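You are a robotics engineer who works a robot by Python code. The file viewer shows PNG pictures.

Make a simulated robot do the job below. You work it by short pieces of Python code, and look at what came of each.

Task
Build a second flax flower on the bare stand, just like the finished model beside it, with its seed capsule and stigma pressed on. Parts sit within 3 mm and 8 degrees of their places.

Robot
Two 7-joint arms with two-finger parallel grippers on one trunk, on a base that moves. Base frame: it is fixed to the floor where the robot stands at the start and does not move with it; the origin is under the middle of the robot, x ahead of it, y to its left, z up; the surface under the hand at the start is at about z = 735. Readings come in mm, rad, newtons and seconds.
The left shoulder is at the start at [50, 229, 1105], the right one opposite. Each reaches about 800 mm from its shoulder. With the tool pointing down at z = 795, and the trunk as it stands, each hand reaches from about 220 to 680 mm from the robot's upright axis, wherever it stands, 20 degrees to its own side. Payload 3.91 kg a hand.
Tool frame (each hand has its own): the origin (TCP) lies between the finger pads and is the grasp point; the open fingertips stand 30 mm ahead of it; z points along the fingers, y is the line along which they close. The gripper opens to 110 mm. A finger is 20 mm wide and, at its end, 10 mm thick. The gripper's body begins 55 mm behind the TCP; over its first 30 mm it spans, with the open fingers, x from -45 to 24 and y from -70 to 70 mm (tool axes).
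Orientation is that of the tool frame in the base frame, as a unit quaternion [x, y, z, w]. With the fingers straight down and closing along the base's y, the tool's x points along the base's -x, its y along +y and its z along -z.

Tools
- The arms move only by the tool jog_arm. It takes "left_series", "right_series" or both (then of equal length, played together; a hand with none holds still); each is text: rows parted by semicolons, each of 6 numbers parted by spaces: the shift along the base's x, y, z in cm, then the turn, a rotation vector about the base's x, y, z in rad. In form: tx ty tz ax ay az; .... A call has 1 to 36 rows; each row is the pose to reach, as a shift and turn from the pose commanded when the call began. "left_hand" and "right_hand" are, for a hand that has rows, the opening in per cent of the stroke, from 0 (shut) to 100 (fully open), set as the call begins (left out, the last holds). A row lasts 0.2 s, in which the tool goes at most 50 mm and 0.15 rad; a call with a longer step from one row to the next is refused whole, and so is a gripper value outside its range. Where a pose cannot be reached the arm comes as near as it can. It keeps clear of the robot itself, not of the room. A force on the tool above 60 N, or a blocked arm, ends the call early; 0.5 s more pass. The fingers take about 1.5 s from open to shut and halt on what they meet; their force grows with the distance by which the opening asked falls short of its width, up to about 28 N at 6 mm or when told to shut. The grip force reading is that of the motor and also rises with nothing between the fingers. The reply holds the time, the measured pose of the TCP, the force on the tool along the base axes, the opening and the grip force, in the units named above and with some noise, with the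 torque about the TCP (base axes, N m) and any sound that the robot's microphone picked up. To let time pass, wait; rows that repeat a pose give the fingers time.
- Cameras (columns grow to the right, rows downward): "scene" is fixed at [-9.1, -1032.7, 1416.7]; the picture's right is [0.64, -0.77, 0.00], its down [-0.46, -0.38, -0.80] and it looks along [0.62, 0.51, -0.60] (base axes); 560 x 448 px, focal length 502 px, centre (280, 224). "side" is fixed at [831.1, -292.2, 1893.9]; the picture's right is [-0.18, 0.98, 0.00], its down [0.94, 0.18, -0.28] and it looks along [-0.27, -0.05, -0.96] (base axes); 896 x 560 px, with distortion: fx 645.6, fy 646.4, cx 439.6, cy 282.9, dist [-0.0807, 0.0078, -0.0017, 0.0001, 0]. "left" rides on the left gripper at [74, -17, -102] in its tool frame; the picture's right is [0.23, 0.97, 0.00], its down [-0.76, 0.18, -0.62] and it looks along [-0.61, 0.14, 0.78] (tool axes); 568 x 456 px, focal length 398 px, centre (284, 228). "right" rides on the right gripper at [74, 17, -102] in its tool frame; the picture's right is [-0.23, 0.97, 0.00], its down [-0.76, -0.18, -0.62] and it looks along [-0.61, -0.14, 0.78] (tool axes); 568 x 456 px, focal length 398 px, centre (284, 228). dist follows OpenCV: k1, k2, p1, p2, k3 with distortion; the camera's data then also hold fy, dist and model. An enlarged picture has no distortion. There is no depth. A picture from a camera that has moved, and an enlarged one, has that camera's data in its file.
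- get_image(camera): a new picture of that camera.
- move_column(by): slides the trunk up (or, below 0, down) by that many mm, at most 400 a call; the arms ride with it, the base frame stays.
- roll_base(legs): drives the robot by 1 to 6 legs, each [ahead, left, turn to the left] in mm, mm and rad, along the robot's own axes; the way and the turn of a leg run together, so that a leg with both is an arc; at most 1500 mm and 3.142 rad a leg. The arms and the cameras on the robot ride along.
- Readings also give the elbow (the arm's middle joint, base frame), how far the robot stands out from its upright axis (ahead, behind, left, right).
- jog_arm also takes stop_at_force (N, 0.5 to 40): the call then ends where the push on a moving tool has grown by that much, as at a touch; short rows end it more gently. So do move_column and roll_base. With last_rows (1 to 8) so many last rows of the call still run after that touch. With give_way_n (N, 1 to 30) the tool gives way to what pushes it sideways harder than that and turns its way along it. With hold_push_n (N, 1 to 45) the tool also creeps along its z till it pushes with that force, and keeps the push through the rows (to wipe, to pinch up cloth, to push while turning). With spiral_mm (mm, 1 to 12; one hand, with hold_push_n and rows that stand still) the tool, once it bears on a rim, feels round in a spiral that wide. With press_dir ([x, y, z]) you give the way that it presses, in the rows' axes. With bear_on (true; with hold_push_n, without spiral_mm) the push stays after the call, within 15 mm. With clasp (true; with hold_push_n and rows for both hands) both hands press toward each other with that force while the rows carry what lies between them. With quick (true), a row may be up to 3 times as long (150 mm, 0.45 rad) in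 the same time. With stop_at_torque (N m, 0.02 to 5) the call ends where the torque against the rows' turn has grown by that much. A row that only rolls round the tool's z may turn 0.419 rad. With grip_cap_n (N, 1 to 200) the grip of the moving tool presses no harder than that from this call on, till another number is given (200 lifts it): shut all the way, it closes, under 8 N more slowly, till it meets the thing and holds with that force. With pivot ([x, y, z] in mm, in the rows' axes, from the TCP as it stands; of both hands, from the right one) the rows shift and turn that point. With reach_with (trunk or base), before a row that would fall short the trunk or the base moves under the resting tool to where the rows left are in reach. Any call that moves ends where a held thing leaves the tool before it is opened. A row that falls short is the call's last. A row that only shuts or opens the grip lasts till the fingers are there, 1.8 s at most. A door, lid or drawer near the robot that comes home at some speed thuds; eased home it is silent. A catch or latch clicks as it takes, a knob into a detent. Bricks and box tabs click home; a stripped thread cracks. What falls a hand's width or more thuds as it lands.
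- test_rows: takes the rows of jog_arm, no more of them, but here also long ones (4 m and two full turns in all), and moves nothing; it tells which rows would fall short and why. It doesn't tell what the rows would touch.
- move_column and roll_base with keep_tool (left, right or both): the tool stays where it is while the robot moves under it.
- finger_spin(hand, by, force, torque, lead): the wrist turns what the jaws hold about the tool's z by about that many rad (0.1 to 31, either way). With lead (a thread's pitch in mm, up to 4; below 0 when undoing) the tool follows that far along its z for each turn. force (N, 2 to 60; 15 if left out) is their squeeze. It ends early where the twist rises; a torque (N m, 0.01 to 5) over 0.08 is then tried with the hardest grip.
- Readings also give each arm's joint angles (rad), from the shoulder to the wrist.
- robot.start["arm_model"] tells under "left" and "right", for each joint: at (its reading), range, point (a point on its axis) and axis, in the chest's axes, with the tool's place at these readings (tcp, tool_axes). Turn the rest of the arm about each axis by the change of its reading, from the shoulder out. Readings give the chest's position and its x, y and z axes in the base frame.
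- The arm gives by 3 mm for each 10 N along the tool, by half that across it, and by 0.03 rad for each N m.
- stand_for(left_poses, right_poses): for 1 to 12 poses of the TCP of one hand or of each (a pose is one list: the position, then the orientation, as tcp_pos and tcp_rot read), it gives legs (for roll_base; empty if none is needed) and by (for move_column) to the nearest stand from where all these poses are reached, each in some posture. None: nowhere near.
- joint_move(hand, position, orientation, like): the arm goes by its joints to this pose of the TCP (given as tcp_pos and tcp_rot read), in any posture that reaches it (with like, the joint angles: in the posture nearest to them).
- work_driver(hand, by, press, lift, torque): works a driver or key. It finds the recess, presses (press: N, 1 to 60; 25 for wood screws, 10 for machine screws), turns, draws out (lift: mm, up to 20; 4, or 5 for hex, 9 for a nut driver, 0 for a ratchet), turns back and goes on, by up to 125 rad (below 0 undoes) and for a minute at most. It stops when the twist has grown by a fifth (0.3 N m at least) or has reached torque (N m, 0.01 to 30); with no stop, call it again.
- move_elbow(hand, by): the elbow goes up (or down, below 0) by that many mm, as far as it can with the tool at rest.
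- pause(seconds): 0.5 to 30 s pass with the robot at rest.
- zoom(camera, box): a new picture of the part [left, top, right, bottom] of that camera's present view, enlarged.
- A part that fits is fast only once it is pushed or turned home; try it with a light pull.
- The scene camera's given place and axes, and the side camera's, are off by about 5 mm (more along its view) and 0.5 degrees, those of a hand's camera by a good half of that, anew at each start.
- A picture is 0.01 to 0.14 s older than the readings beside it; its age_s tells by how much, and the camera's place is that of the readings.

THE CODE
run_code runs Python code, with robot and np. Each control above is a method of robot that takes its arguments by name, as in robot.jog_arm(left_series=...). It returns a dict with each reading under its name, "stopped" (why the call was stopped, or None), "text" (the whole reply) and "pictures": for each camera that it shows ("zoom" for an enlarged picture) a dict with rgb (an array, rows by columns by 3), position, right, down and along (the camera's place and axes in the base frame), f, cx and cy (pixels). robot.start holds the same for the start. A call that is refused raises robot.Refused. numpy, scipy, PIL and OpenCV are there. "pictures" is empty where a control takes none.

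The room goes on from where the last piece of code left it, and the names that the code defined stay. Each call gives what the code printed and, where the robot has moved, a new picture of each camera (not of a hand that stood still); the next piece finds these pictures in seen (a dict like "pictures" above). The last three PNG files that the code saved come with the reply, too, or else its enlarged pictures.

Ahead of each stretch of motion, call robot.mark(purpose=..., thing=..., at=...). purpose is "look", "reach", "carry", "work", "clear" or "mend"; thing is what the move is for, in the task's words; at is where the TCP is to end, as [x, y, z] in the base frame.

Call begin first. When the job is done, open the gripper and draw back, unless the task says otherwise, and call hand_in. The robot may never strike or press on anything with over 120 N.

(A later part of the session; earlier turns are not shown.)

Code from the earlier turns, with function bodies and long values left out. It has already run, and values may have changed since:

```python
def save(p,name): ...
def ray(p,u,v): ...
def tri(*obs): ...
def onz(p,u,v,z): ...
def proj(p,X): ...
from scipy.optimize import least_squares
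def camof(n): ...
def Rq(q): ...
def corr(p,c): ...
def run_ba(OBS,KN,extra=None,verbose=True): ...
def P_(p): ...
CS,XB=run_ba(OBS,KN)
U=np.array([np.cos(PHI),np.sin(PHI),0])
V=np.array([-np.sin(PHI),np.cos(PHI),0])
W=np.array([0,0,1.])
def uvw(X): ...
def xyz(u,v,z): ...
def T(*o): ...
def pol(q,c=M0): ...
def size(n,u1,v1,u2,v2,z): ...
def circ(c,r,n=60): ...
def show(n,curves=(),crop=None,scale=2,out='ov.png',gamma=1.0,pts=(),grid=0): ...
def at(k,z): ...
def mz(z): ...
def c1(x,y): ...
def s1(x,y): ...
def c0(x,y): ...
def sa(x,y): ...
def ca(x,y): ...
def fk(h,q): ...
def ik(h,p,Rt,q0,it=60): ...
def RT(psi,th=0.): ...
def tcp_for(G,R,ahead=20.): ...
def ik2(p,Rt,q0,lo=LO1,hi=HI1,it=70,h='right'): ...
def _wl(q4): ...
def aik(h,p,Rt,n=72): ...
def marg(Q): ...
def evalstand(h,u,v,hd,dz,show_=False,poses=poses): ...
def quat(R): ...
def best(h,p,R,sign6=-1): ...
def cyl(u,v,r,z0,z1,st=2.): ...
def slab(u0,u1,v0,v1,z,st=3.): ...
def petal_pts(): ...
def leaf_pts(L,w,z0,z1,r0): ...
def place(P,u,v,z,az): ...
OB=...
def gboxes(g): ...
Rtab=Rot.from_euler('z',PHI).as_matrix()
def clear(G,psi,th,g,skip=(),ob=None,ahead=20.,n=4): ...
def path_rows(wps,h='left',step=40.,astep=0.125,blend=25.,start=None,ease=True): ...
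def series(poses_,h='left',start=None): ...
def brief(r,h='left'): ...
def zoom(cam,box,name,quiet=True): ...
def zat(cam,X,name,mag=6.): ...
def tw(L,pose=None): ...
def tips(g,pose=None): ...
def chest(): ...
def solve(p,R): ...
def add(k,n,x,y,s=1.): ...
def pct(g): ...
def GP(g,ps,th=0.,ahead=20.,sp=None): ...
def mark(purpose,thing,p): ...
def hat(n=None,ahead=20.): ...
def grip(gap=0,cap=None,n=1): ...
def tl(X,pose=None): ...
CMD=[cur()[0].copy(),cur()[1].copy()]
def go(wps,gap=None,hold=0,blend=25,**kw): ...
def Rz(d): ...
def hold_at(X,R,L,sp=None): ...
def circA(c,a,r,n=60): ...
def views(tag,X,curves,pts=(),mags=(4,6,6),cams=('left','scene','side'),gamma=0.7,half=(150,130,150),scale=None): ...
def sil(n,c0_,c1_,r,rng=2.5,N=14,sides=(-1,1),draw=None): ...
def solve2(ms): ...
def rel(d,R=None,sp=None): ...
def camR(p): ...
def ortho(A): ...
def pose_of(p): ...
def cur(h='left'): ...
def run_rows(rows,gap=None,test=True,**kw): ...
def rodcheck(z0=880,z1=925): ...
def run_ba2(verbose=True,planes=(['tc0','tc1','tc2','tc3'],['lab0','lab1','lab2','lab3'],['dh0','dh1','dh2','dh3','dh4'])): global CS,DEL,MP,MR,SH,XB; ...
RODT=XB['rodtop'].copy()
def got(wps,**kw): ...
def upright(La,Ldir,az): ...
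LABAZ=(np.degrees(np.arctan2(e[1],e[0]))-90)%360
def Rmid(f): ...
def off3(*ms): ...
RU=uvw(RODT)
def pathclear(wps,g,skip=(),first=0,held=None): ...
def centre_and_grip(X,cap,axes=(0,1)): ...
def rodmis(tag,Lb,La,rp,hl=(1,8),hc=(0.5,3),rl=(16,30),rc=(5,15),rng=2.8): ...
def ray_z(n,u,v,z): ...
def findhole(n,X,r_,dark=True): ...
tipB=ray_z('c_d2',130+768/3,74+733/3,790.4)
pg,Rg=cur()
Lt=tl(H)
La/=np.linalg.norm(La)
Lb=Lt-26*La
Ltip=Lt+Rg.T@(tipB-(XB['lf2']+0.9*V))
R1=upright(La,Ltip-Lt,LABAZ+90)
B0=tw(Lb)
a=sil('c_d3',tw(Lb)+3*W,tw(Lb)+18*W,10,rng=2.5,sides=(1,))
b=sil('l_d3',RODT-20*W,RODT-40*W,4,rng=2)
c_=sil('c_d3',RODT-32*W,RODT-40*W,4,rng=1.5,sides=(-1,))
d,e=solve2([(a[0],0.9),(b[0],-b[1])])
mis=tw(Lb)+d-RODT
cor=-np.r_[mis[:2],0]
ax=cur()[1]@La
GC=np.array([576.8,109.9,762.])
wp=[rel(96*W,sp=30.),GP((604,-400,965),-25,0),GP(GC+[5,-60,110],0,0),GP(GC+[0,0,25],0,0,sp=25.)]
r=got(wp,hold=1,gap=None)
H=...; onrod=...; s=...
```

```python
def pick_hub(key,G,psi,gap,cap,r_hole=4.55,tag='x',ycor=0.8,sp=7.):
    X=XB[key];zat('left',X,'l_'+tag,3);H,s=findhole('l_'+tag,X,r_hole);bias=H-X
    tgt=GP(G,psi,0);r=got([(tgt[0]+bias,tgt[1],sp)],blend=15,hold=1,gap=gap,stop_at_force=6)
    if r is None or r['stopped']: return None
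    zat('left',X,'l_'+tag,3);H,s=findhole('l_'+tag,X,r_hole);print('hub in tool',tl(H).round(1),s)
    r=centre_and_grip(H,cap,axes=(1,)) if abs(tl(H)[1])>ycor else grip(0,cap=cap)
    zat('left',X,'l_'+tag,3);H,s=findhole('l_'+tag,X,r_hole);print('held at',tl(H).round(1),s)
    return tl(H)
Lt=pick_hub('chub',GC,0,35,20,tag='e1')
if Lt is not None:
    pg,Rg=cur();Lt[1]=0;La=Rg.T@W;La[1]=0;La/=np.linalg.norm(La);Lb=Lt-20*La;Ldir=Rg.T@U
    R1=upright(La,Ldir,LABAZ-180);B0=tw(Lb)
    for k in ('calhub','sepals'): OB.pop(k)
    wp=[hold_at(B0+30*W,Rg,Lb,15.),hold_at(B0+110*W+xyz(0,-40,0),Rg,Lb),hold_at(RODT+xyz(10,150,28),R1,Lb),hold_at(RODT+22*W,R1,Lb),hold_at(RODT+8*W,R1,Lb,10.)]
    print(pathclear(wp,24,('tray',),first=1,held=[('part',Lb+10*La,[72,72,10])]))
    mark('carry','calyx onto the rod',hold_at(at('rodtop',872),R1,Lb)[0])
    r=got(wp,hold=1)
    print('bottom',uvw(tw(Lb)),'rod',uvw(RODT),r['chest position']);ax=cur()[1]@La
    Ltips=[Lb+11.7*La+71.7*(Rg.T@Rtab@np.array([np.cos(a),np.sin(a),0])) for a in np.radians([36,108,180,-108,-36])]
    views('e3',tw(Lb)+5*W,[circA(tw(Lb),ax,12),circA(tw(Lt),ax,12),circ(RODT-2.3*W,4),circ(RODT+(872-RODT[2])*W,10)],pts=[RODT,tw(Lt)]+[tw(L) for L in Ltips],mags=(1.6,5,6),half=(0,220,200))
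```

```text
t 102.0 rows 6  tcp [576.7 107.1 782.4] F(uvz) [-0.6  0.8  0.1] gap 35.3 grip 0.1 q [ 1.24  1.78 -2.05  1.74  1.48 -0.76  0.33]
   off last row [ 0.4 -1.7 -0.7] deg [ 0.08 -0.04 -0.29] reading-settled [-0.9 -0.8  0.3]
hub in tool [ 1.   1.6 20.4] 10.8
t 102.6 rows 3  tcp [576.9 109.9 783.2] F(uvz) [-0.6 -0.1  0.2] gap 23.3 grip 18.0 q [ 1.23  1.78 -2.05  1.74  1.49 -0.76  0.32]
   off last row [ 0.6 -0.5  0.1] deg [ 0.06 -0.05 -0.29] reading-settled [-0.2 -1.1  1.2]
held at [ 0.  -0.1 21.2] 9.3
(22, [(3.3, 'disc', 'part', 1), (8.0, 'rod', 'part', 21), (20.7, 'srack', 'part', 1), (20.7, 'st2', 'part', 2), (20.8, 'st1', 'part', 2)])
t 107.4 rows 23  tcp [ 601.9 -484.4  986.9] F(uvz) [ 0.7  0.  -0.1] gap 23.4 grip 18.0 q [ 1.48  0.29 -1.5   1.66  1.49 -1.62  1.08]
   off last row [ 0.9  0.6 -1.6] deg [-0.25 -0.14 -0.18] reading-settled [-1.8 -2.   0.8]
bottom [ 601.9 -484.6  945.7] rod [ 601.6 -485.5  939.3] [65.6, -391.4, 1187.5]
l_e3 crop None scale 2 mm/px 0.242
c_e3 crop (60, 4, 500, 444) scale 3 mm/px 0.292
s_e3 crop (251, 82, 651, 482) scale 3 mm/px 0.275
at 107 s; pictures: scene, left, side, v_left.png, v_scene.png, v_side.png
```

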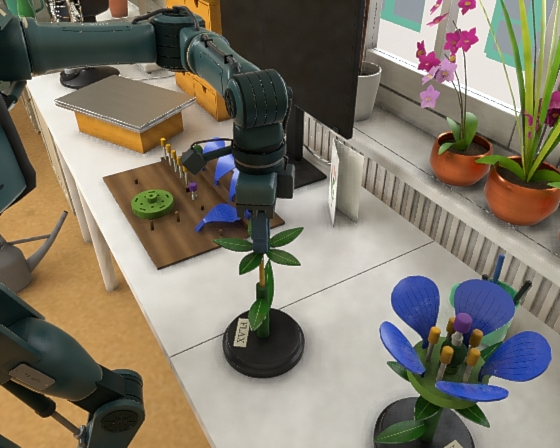

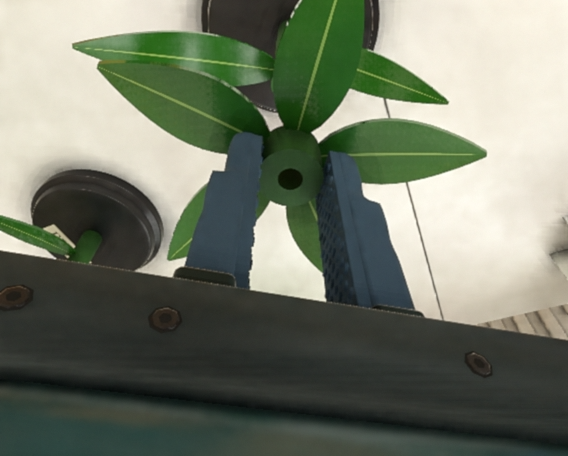

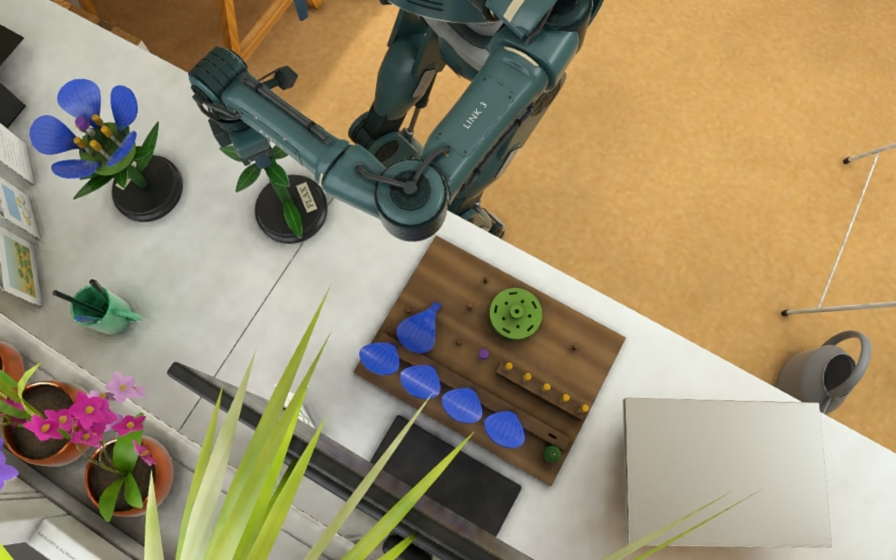

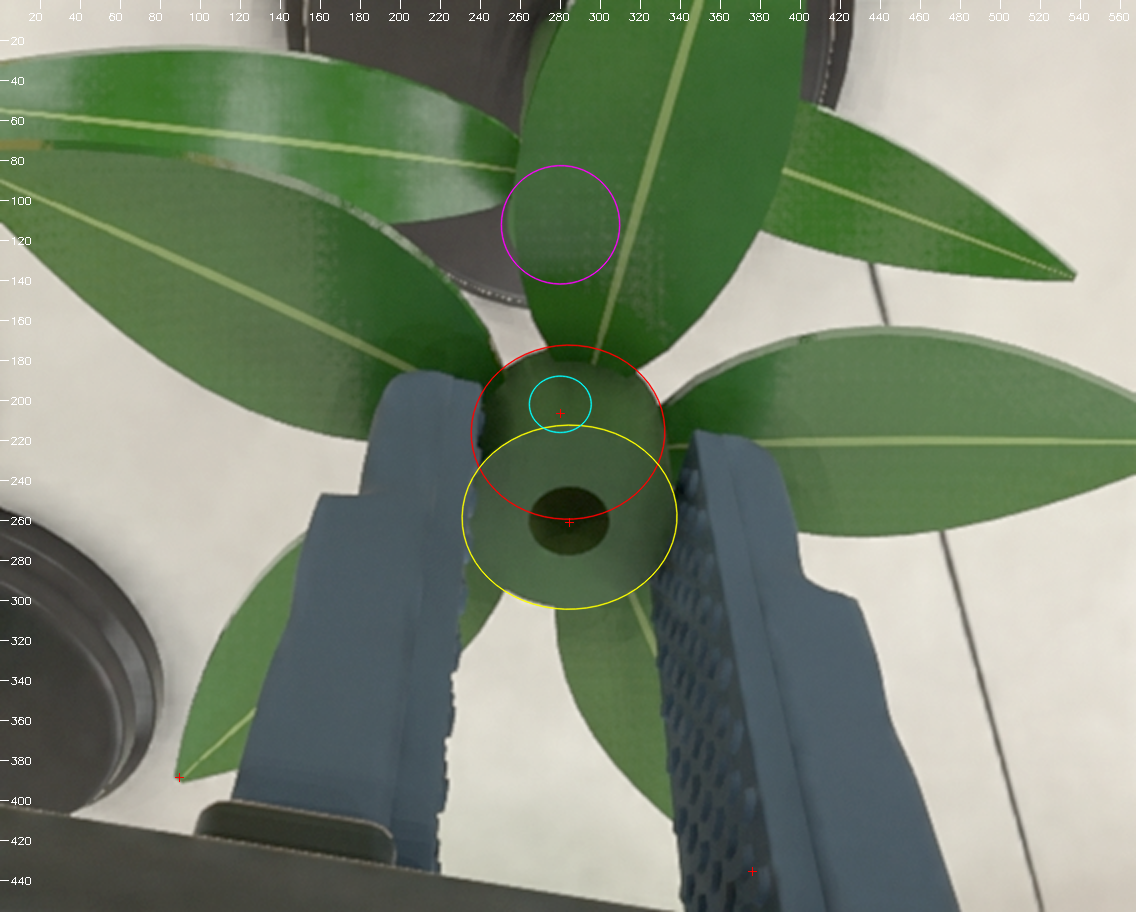

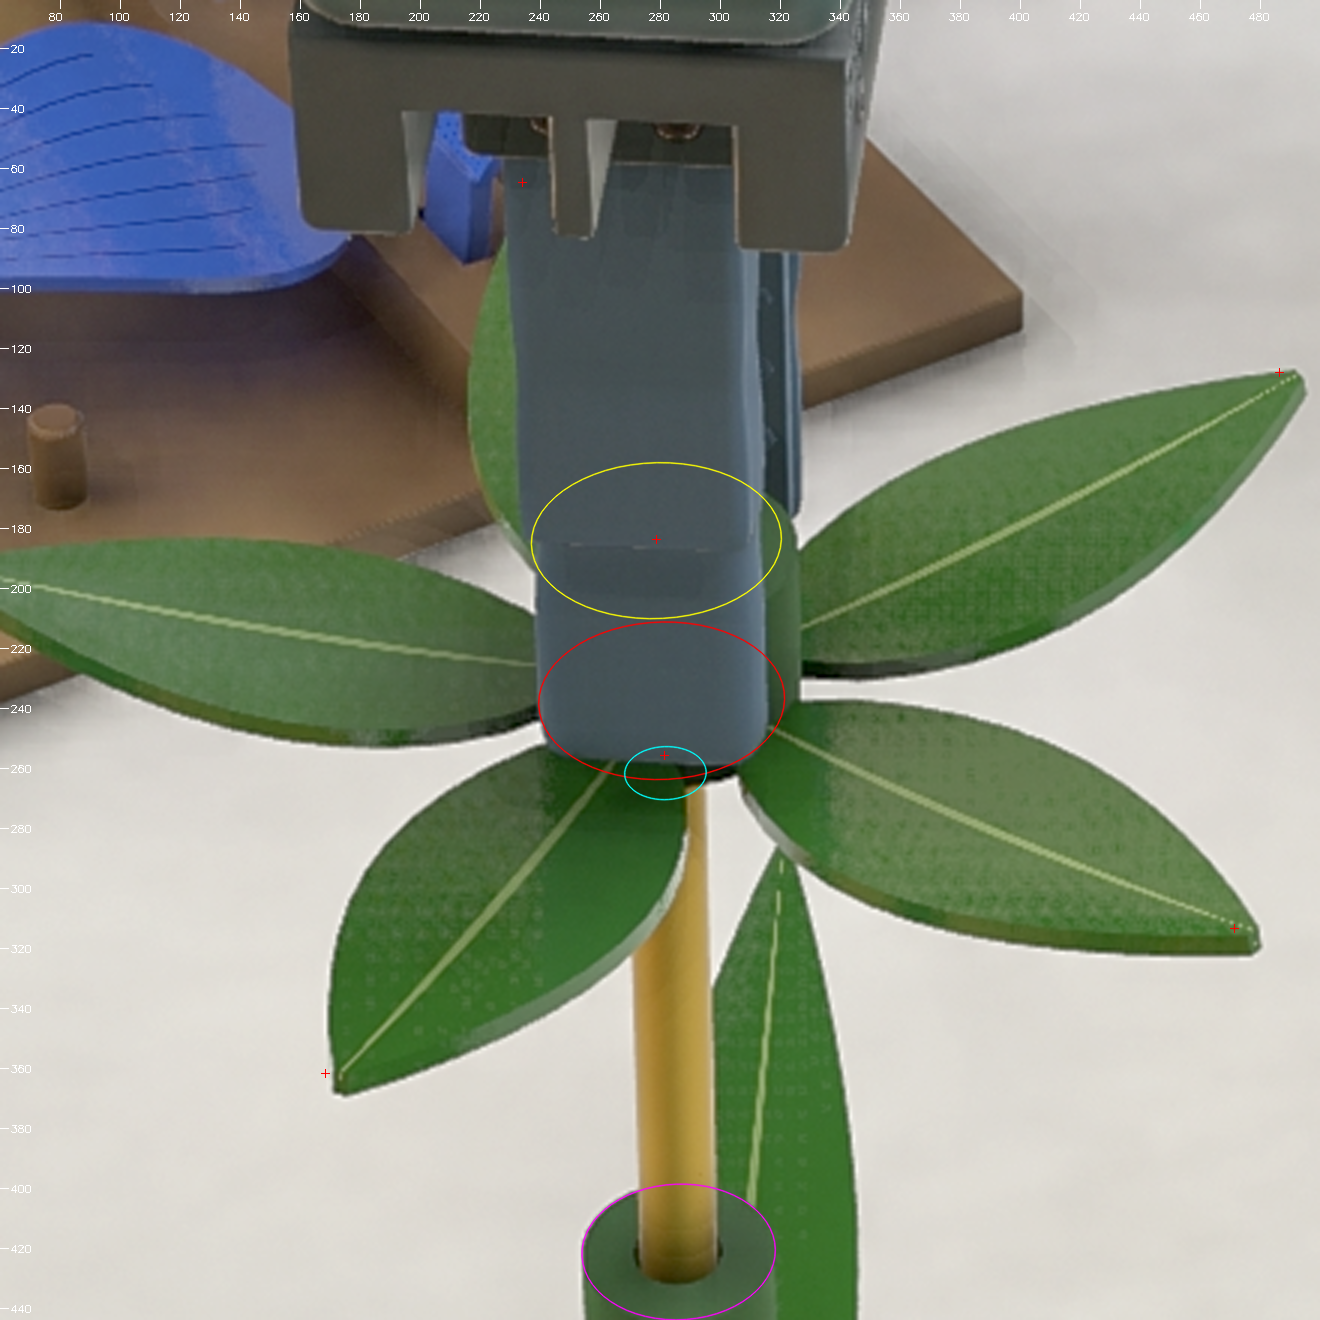

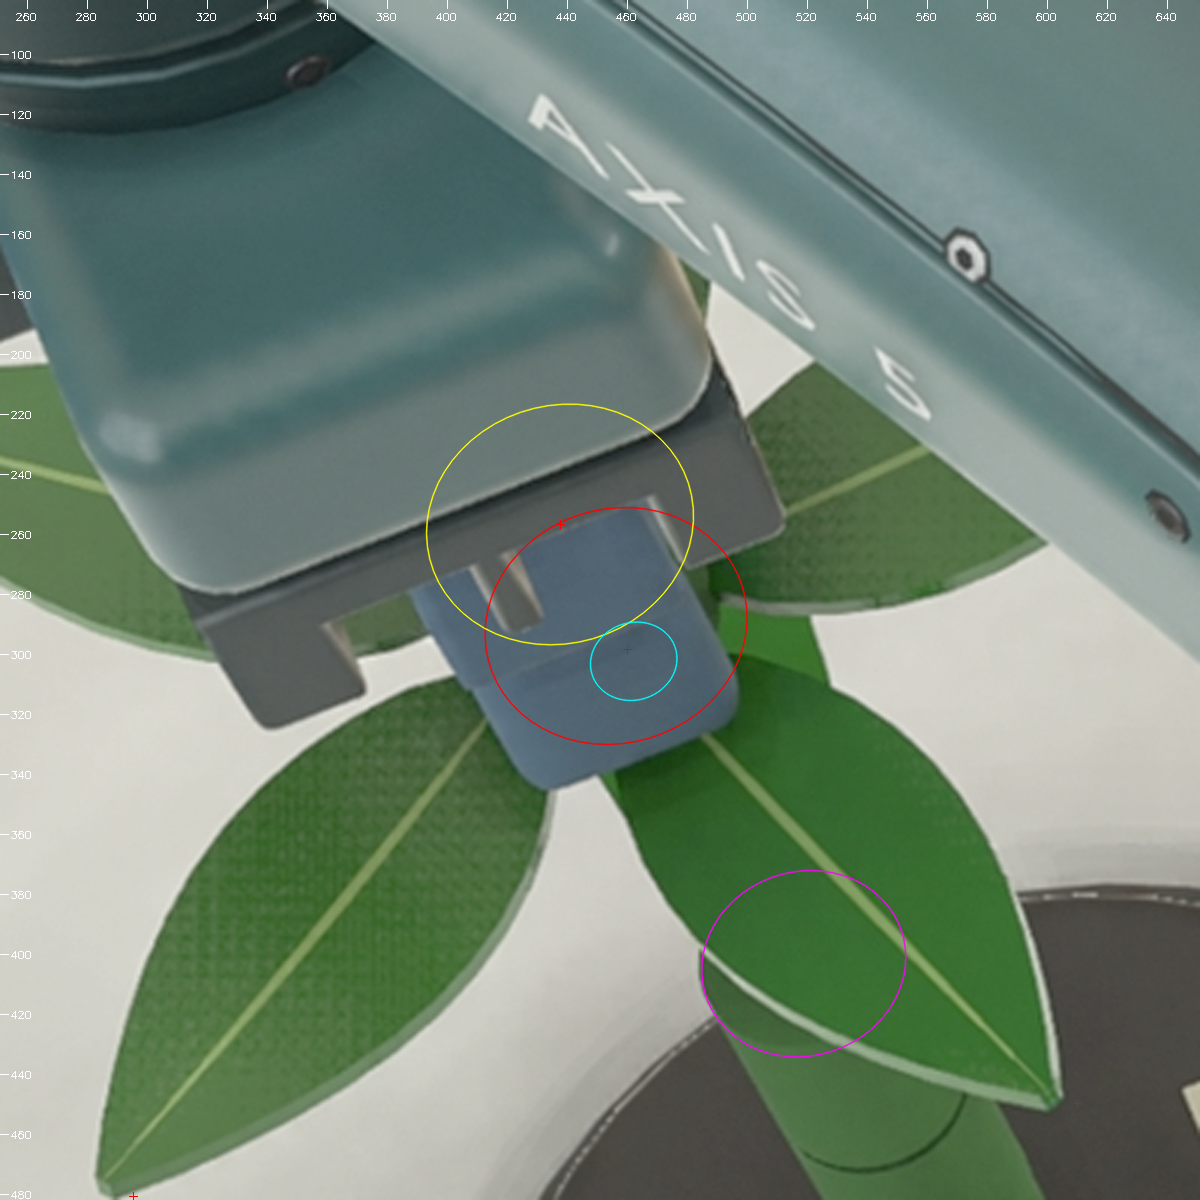

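```python
def fit_shift(obs,yaw=False,c=None):
    """obs: (picture, predicted world point, u, v); best common shift (and turn about the upright through c)"""
    def f(x):
        Rr=Rz(x[3]) if yaw else np.eye(3);o=[]
        for n,X,u,v in obs:
            p=P_(n);Y=(Rr@(X-c)+c if yaw else X)+x[:3];o+=list((proj(p,Y)-[u,v])*((Y-p['position'])@p['along'])/p['f'])
        return o
    s=least_squares(f,np.zeros(4 if yaw else 3));return s.x,s.fun.round(2)
Tp=[tw(L) for L in Ltips]
for i,X in enumerate(Tp): print(i,pol(uvw(X),RU),((proj('c_e3',X)-[60,4])*3).round(),((proj('s_e3',X)-[251,82])*3).round())
ob=[('c_e3',Tp[0],60+1297/3,4+376/3),('c_e3',Tp[4],60+1253/3,4+930/3),('c_e3',Tp[3],60+340/3,4+1078/3),('s_e3',Tp[0],251+104/3,82+1180/3),('s_e3',Tp[1],251+1052/3,82+1097/3)]
x,e=fit_shift(ob,True,tw(Lb));print(uvw(x[:3]),x[3],e)
d=x[:3];mis=tw(Lb)+d-RODT;print('mis',uvw(mis),'sepal az',pol(uvw(Tp[0]),uvw(tw(Lb))))
if np.abs(e).max()<0.7 and np.hypot(*mis[:2])<3.5:
    cor=-np.r_[mis[:2],0]
    r=go([rel(cor-2.5*W,sp=2.),rel(cor-13*W,sp=2.),rel(cor-30*W,sp=5.)],blend=10,stop_at_force=4)
    print('bottom',uvw(tw(Lb)+d))
    if r and not r['stopped']:
        zb=tw(Lb)[2]+d[2]
        r=go([rel((877-zb)*W,sp=10.),rel((869.5-zb)*W,sp=1.2)],blend=10,hold=1,stop_at_force=5,give_way_n=2)
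        print('bottom',uvw(tw(Lb)+d))
```

```text
0 r=72.0 az=0.6 z=957.5 [1280.  372.] [ 134. 1196.]
1 r=72.7 az=71.9 z=957.1 [522. 183.] [1078. 1104.]
2 r=72.0 az=143.1 z=957.0 [-73. 569.] [1321.  278.]
3 r=70.8 az=-144.5 z=957.4 [ 326. 1073.] [ 556. -130.]
4 r=70.9 az=-71.6 z=957.7 [1234.  929.] [-175.  420.]
[ 0.5 -2.2  1.1] -0.1513678386652676 [ 0.03 -0.11 -0.17  0.28 -0.   -0.17  0.06  0.36 -0.19 -0.3 ]
mis [ 0.8 -1.3  7.4] sepal az r=71.7 az=-0.1 z=957.5
t 110.1 rows 11  tcp [ 600.7 -484.3  957.1] F(uvz) [ 0.7  0.7 -0.6] gap 23.4 grip 17.7 q [ 1.5   0.3  -1.61  1.66  1.5  -1.51  1.09]
   off last row [ 0.5 -0.6 -1.3] deg [-0.29 -0.01 -0.12] reading-settled [-0.9 -1.5  1.8]
bottom [ 601.2 -486.8  917. ]
t 113.7 rows 12 STOP: stopped in row 12 (left hand): the force on the tool changed by as much as was asked; the commanded pose now lies on the row's line, as far along as the tool got tcp [ 600.7 -485.5  913.2] F(uvz) [ 0.6 -0.6  1. ] gap 23.4 grip 17.9 q [ 1.42  0.28 -1.65  1.63  1.42 -1.45  1.08]
   off last row [ 0.5 -1.7  2.2] deg [-0.3  -0.13 -0.12] reading-settled [-1.3 -1.8 -0.3]
bottom [ 601.3 -487.9  873. ]
at 114 s; pictures: scene, left, side
```

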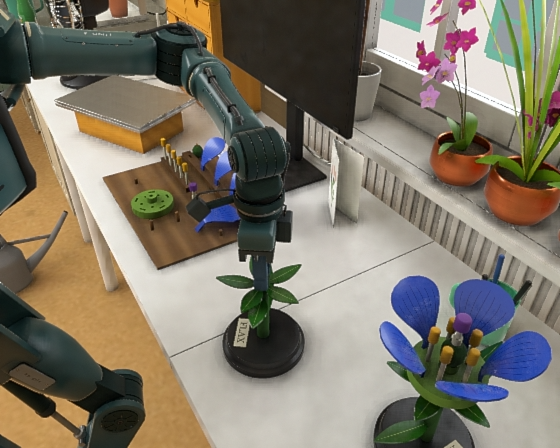

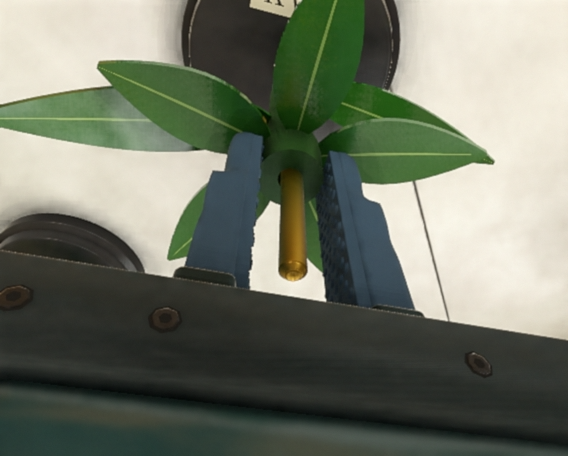

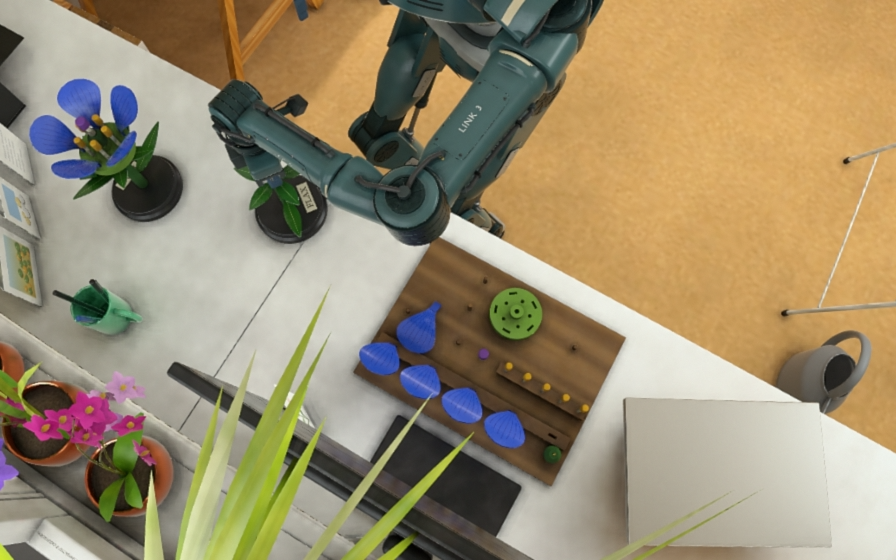

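```python
OB['stem']=cyl(RU[0],RU[1],12,760,892);OB['sep']=np.concatenate([place(leaf_pts(72,13,5,12,11),RU[0],RU[1],872,a) for a in (0,72,144,-144,-72)])
GD=np.array([576.3,-12.2,775.])
wp=[rel(72*W,sp=28.),GP((606,-400,965),-25,0),GP(GD+[12,-50,105],0,0),GP(GD+[0,0,25],0,0,sp=25.)]
print(pathclear(wp,35,('tray',)))
mark('clear','calyx',CMD[0]+72*W)
r=grip(35)
mark('reach','flower disc',GP(GD,0,0)[0])
r=got(wp,hold=1)
zat('left',XB['dhub'],'l_f0',1.8)
HH=[findhole('l_f0',XB['dh%d'%i],3.3) for i in range(5)];Hc=findhole('l_f0',XB['dhub'],4.55)
print([(uvw(h-XB['dh%d'%i]),s) for i,(h,s) in enumerate(HH)],uvw(Hc[0]-XB['dhub']))
show('l_f0',[circ(h,3.3) for h,s in HH]+[circ(Hc[0],4.55)],scale=2.5,grid=20,gamma=0.8,out='ov1.png')
zat('scene',at('rodtop',880),'c_st',5);zat('side',at('rodtop',880),'s_st',4)
P5=[onrod(71.7,a-0.2,884) for a in (0,72,144,-144,-72)]+[onrod(105,54,835),onrod(105,-126,891)]
show('c_st',[circ(RODT+(892-RODT[2])*W,12)],pts=P5,scale=2,gamma=0.6,out='ov2.png');show('s_st',[circ(RODT+(892-RODT[2])*W,12)],pts=P5+[RODT],scale=1.5,gamma=0.6,out='ov3.png')
```

```text
(19, [(5.3, 'stem', 'tip', 0), (12.9, 'rod', 'fing', 0), (14.3, 'sep', 'tip', 0), (15.1, 'disc', 'tip', 18), (31.0, 'leafB', 'tip', 0)])
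t 114.2 stopped None tcp [ 599.4 -487.3  912.9] F [-0.6, -0.7, 1.2] gap 35.2 grip 0.0 q [ 1.42  0.28 -1.65  1.63  1.42 -1.45  1.08]
t 118.4 rows 20  tcp [576.  -11.3 819.5] F(uvz) [ 0.7 -0.7  0. ] gap 35.2 grip 0.1 q [ 1.09  1.71 -1.78  2.09  1.23 -0.95  0.83]
   off last row [ 0.2 -0.8 -0.5] deg [-0.09 -0.44 -0.25] reading-settled [-0.  -1.2  1. ]
[(array([0.3, 1. , 0. ]), 12.1), (array([0.3, 1.4, 0. ]), 8.3), (array([0.5, 1. , 0. ]), 11.2), (array([0.3, 1. , 0. ]), 12.3), (array([0.4, 0.9, 0. ]), 12.6)] [0.3 0.9 0. ]
at 118 s; pictures: scene, left, side, ov1.png, ov2.png, ov3.png
```

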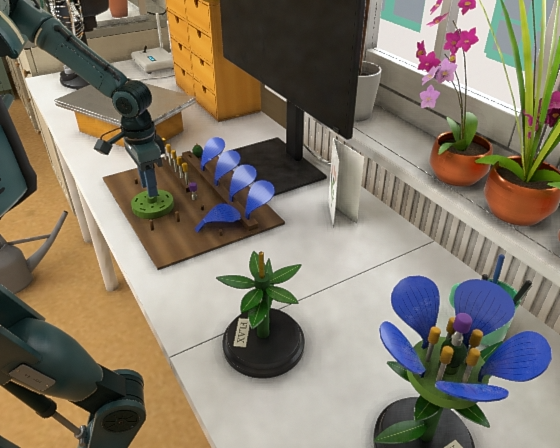

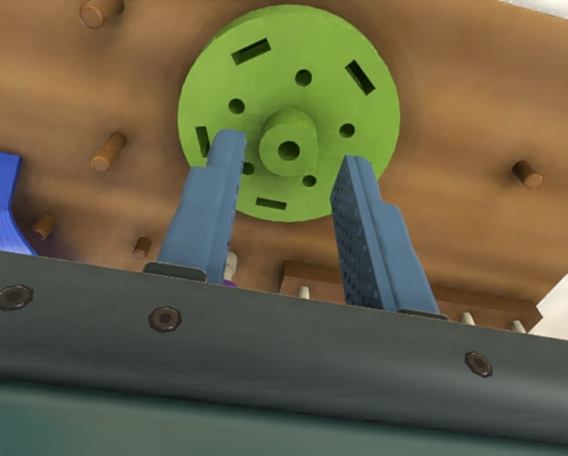

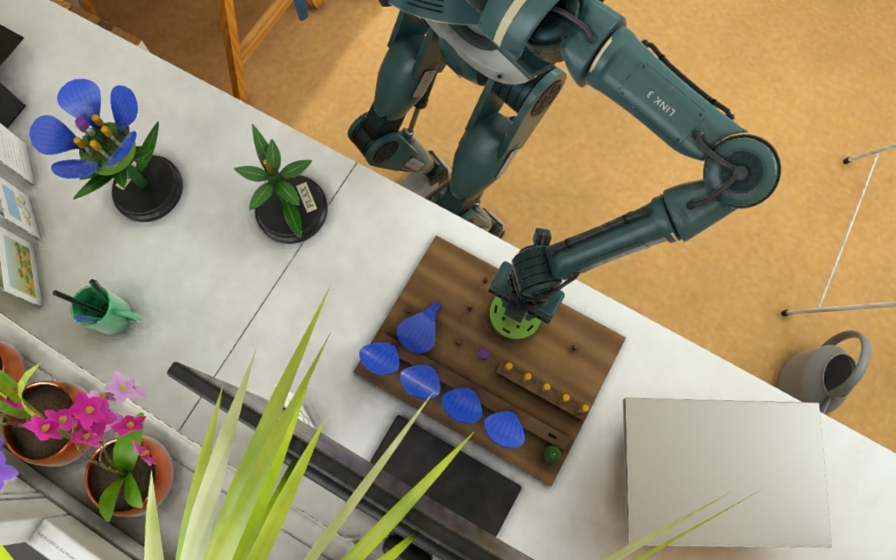

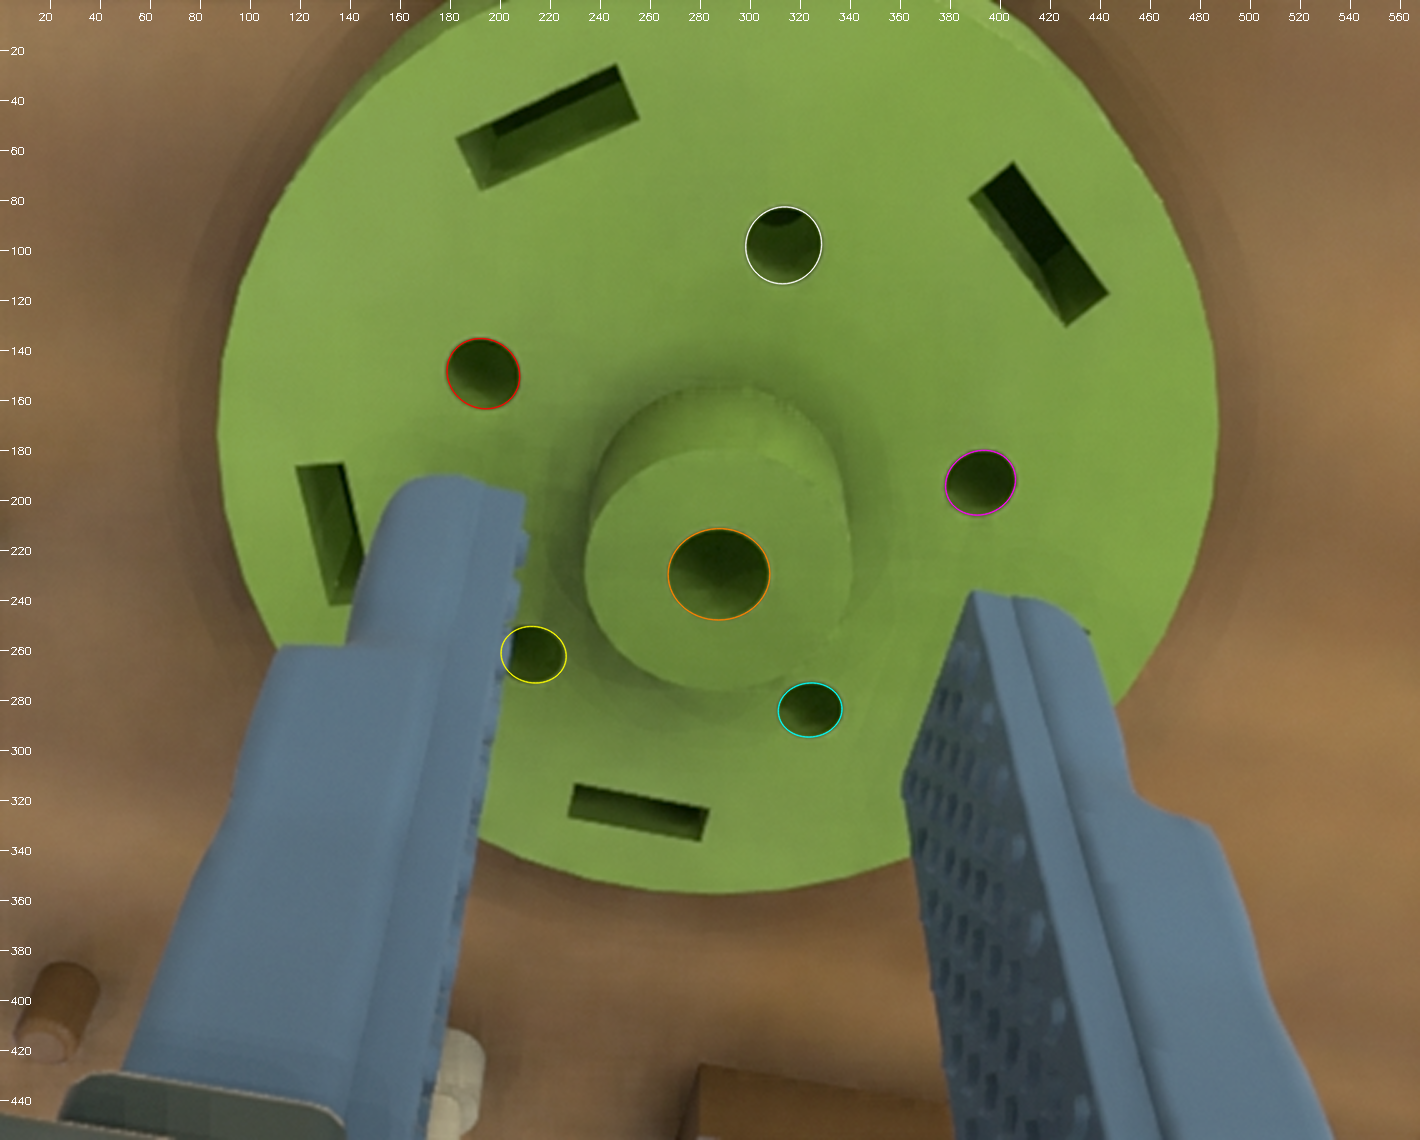

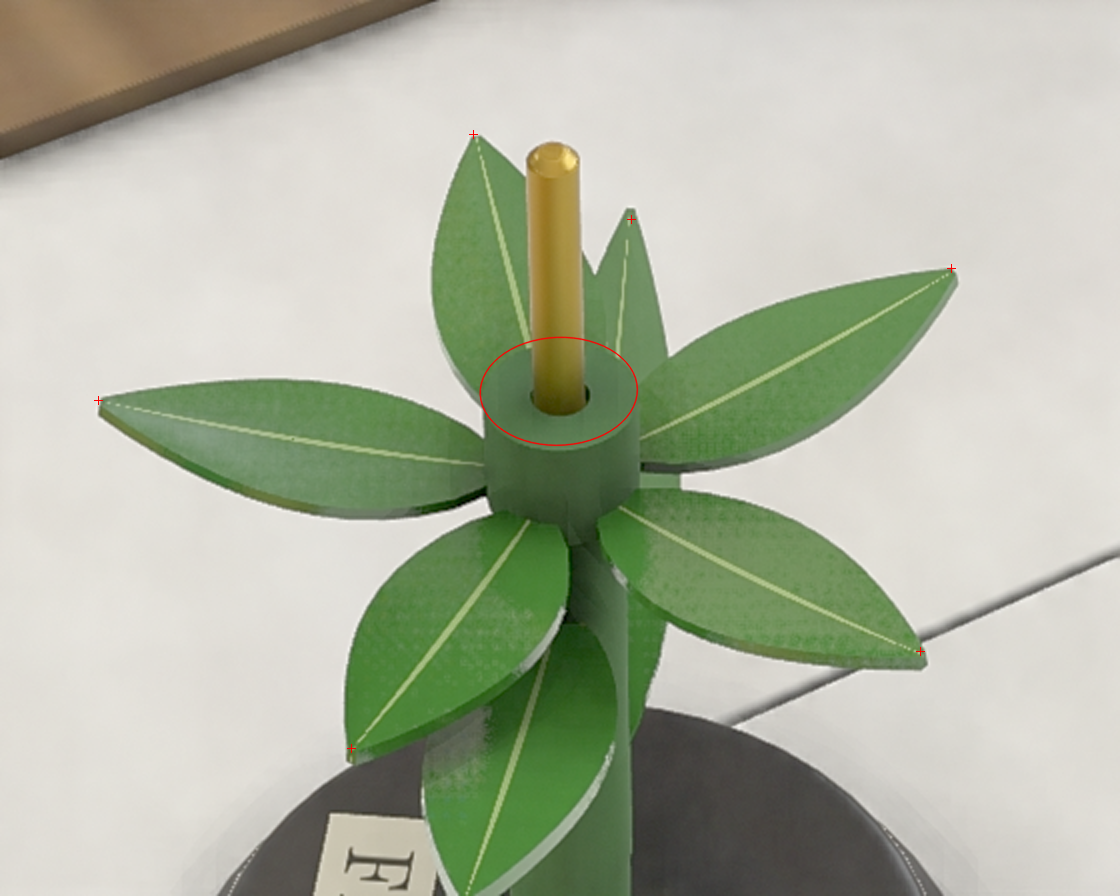

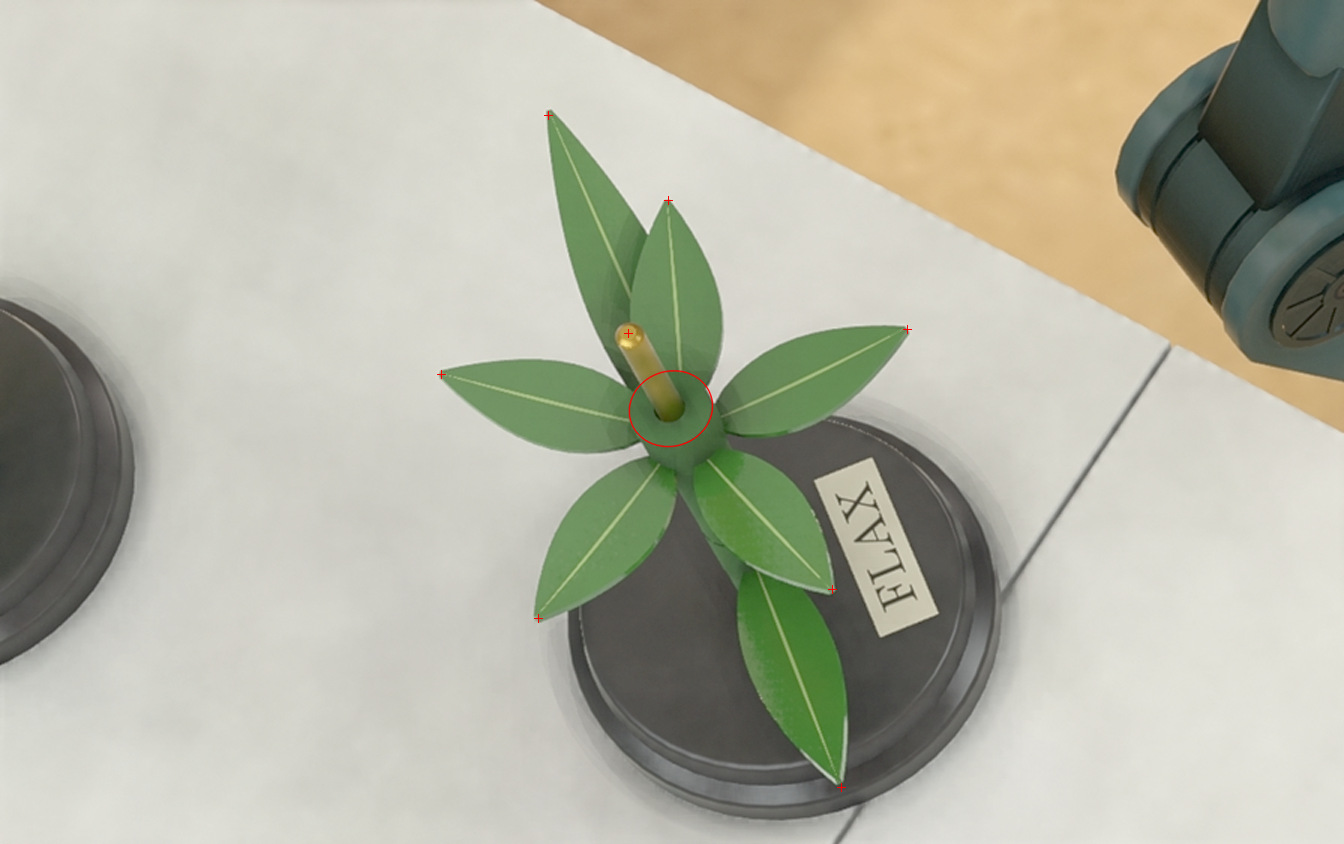

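```python
zd=np.mean([XB['dh%d'%i][2] for i in range(5)]);print('disc top',zd,'hub',XB['dhub'][2])
for cs_ in ([(456,139),(617,64),(640,119),(481,191)],[(1014,162),(1110,293),(1066,327),(968,199)],[(575,783),(710,810),(700,842),(567,816)]):
    C=np.array([ray_z('l_f0',x/2.5,y/2.5,zd) for x,y in cs_]);print(np.linalg.norm(C-np.roll(C,1,0),axis=1).round(2),pol(uvw(C.mean(0)),uvw(Hc[0])))
Lt=pick_hub('dhub',GD,0,None,26,tag='f1',sp=9.)
if Lt is not None:
    pg,Rg=cur();Lt[1]=0;La=Rg.T@W;La[1]=0;La/=np.linalg.norm(La);Lb=Lt-34*La;Ldir=Rg.T@U
    Lh=[Lt-14.3*La+25*(Rg.T@Rtab@np.array([np.cos(a),np.sin(a),0])) for a in np.radians([36,108,180,-108,-36])]
    R1=upright(La,Ldir,LABAZ-180);B0=tw(Lb);OB.pop('disc')
    wp=[hold_at(B0+36*W,Rg,Lb,15.),hold_at(B0+120*W+xyz(10,-40,0),Rg,Lb),hold_at(RODT+xyz(15,130,26),R1,Lb),hold_at(RODT+20*W,R1,Lb),hold_at(RODT+7*W,R1,Lb,10.)]
    print(pathclear(wp,24,('tray',),first=1,held=[('part',Lb+10*La,[48,48,10])]))
    mark('carry','flower disc onto the rod',hold_at(at('rodtop',892),R1,Lb)[0])
    r=got(wp,hold=1)
    print('bottom',uvw(tw(Lb)),'rod',uvw(RODT),r['chest position']);ax=cur()[1]@La
    views('f3',tw(Lt)-14*W,[circA(tw(Lt)-14.3*ax,ax,47.3),circA(tw(Lt),ax,12)]+[circA(tw(L),ax,3.3) for L in Lh],pts=[RODT,tw(Lt)],mags=(1.6,6,6),half=(0,220,200))
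```

```text
disc top 761.8776264778779 hub 776.0052670990276
[ 4.58 14.86  4.62 14.87] r=36.9 az=-144.0 z=761.9
[ 4.71 14.76  4.64 14.84] r=37.0 az=143.9 z=761.9
[ 4.46 14.88  4.44 14.85] r=37.1 az=-0.2 z=761.9
t 119.8 rows 5  tcp [576.2 -12.1 795.6] F(uvz) [-0.4 -0.1  0.1] gap 35.2 grip 0.0 q [ 1.05  1.65 -1.82  2.03  1.22 -0.89  0.84]
   off last row [-0.2 -1.5  0.1] deg [-0.04 -0.15 -0.41] reading-settled [ 1.4 -2.1  0.3]
hub in tool [-0.1 -0.3 19.6] 11.3
t 120.6 stopped None tcp [577.7 -12.5 795. ] F [-0.3, -0.5, -0.1] gap 23.3 grip 28.3 q [ 1.05  1.65 -1.82  2.03  1.22 -0.88  0.84]
held at [ 0.4 -0.  19.3] 10.5
(19, [(7.0, 'rod', 'part', 18), (40.5, 'stig', 'part', 2), (42.0, 'st0', 'part', 3), (45.3, 'srack', 'part', 1), (48.0, 'pegs', 'part', 1)])
t 124.9 rows 20  tcp [ 605.  -487.8 1000.4] F(uvz) [ 0.  -1.4 -1.1] gap 23.3 grip 28.0 q [ 1.49  0.28 -1.45  1.64  1.5  -1.67  1.08]
   off last row [ 2.7 -3.   0.6] deg [-0.38 -0.38  0.06] reading-settled [-2.2 -1.7 -0.9]
bottom [ 604.9 -487.6  947. ] rod [ 601.6 -485.5  939.3] [65.9, -391.7, 1184.1]
l_f3 crop None scale 2 mm/px 0.238
c_f3 crop (59, 3, 499, 443) scale 3 mm/px 0.240
s_f3 crop (252, 82, 652, 482) scale 3 mm/px 0.271
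at 125 s; pictures: scene, left, side, v_left.png, v_scene.png, v_side.png
```

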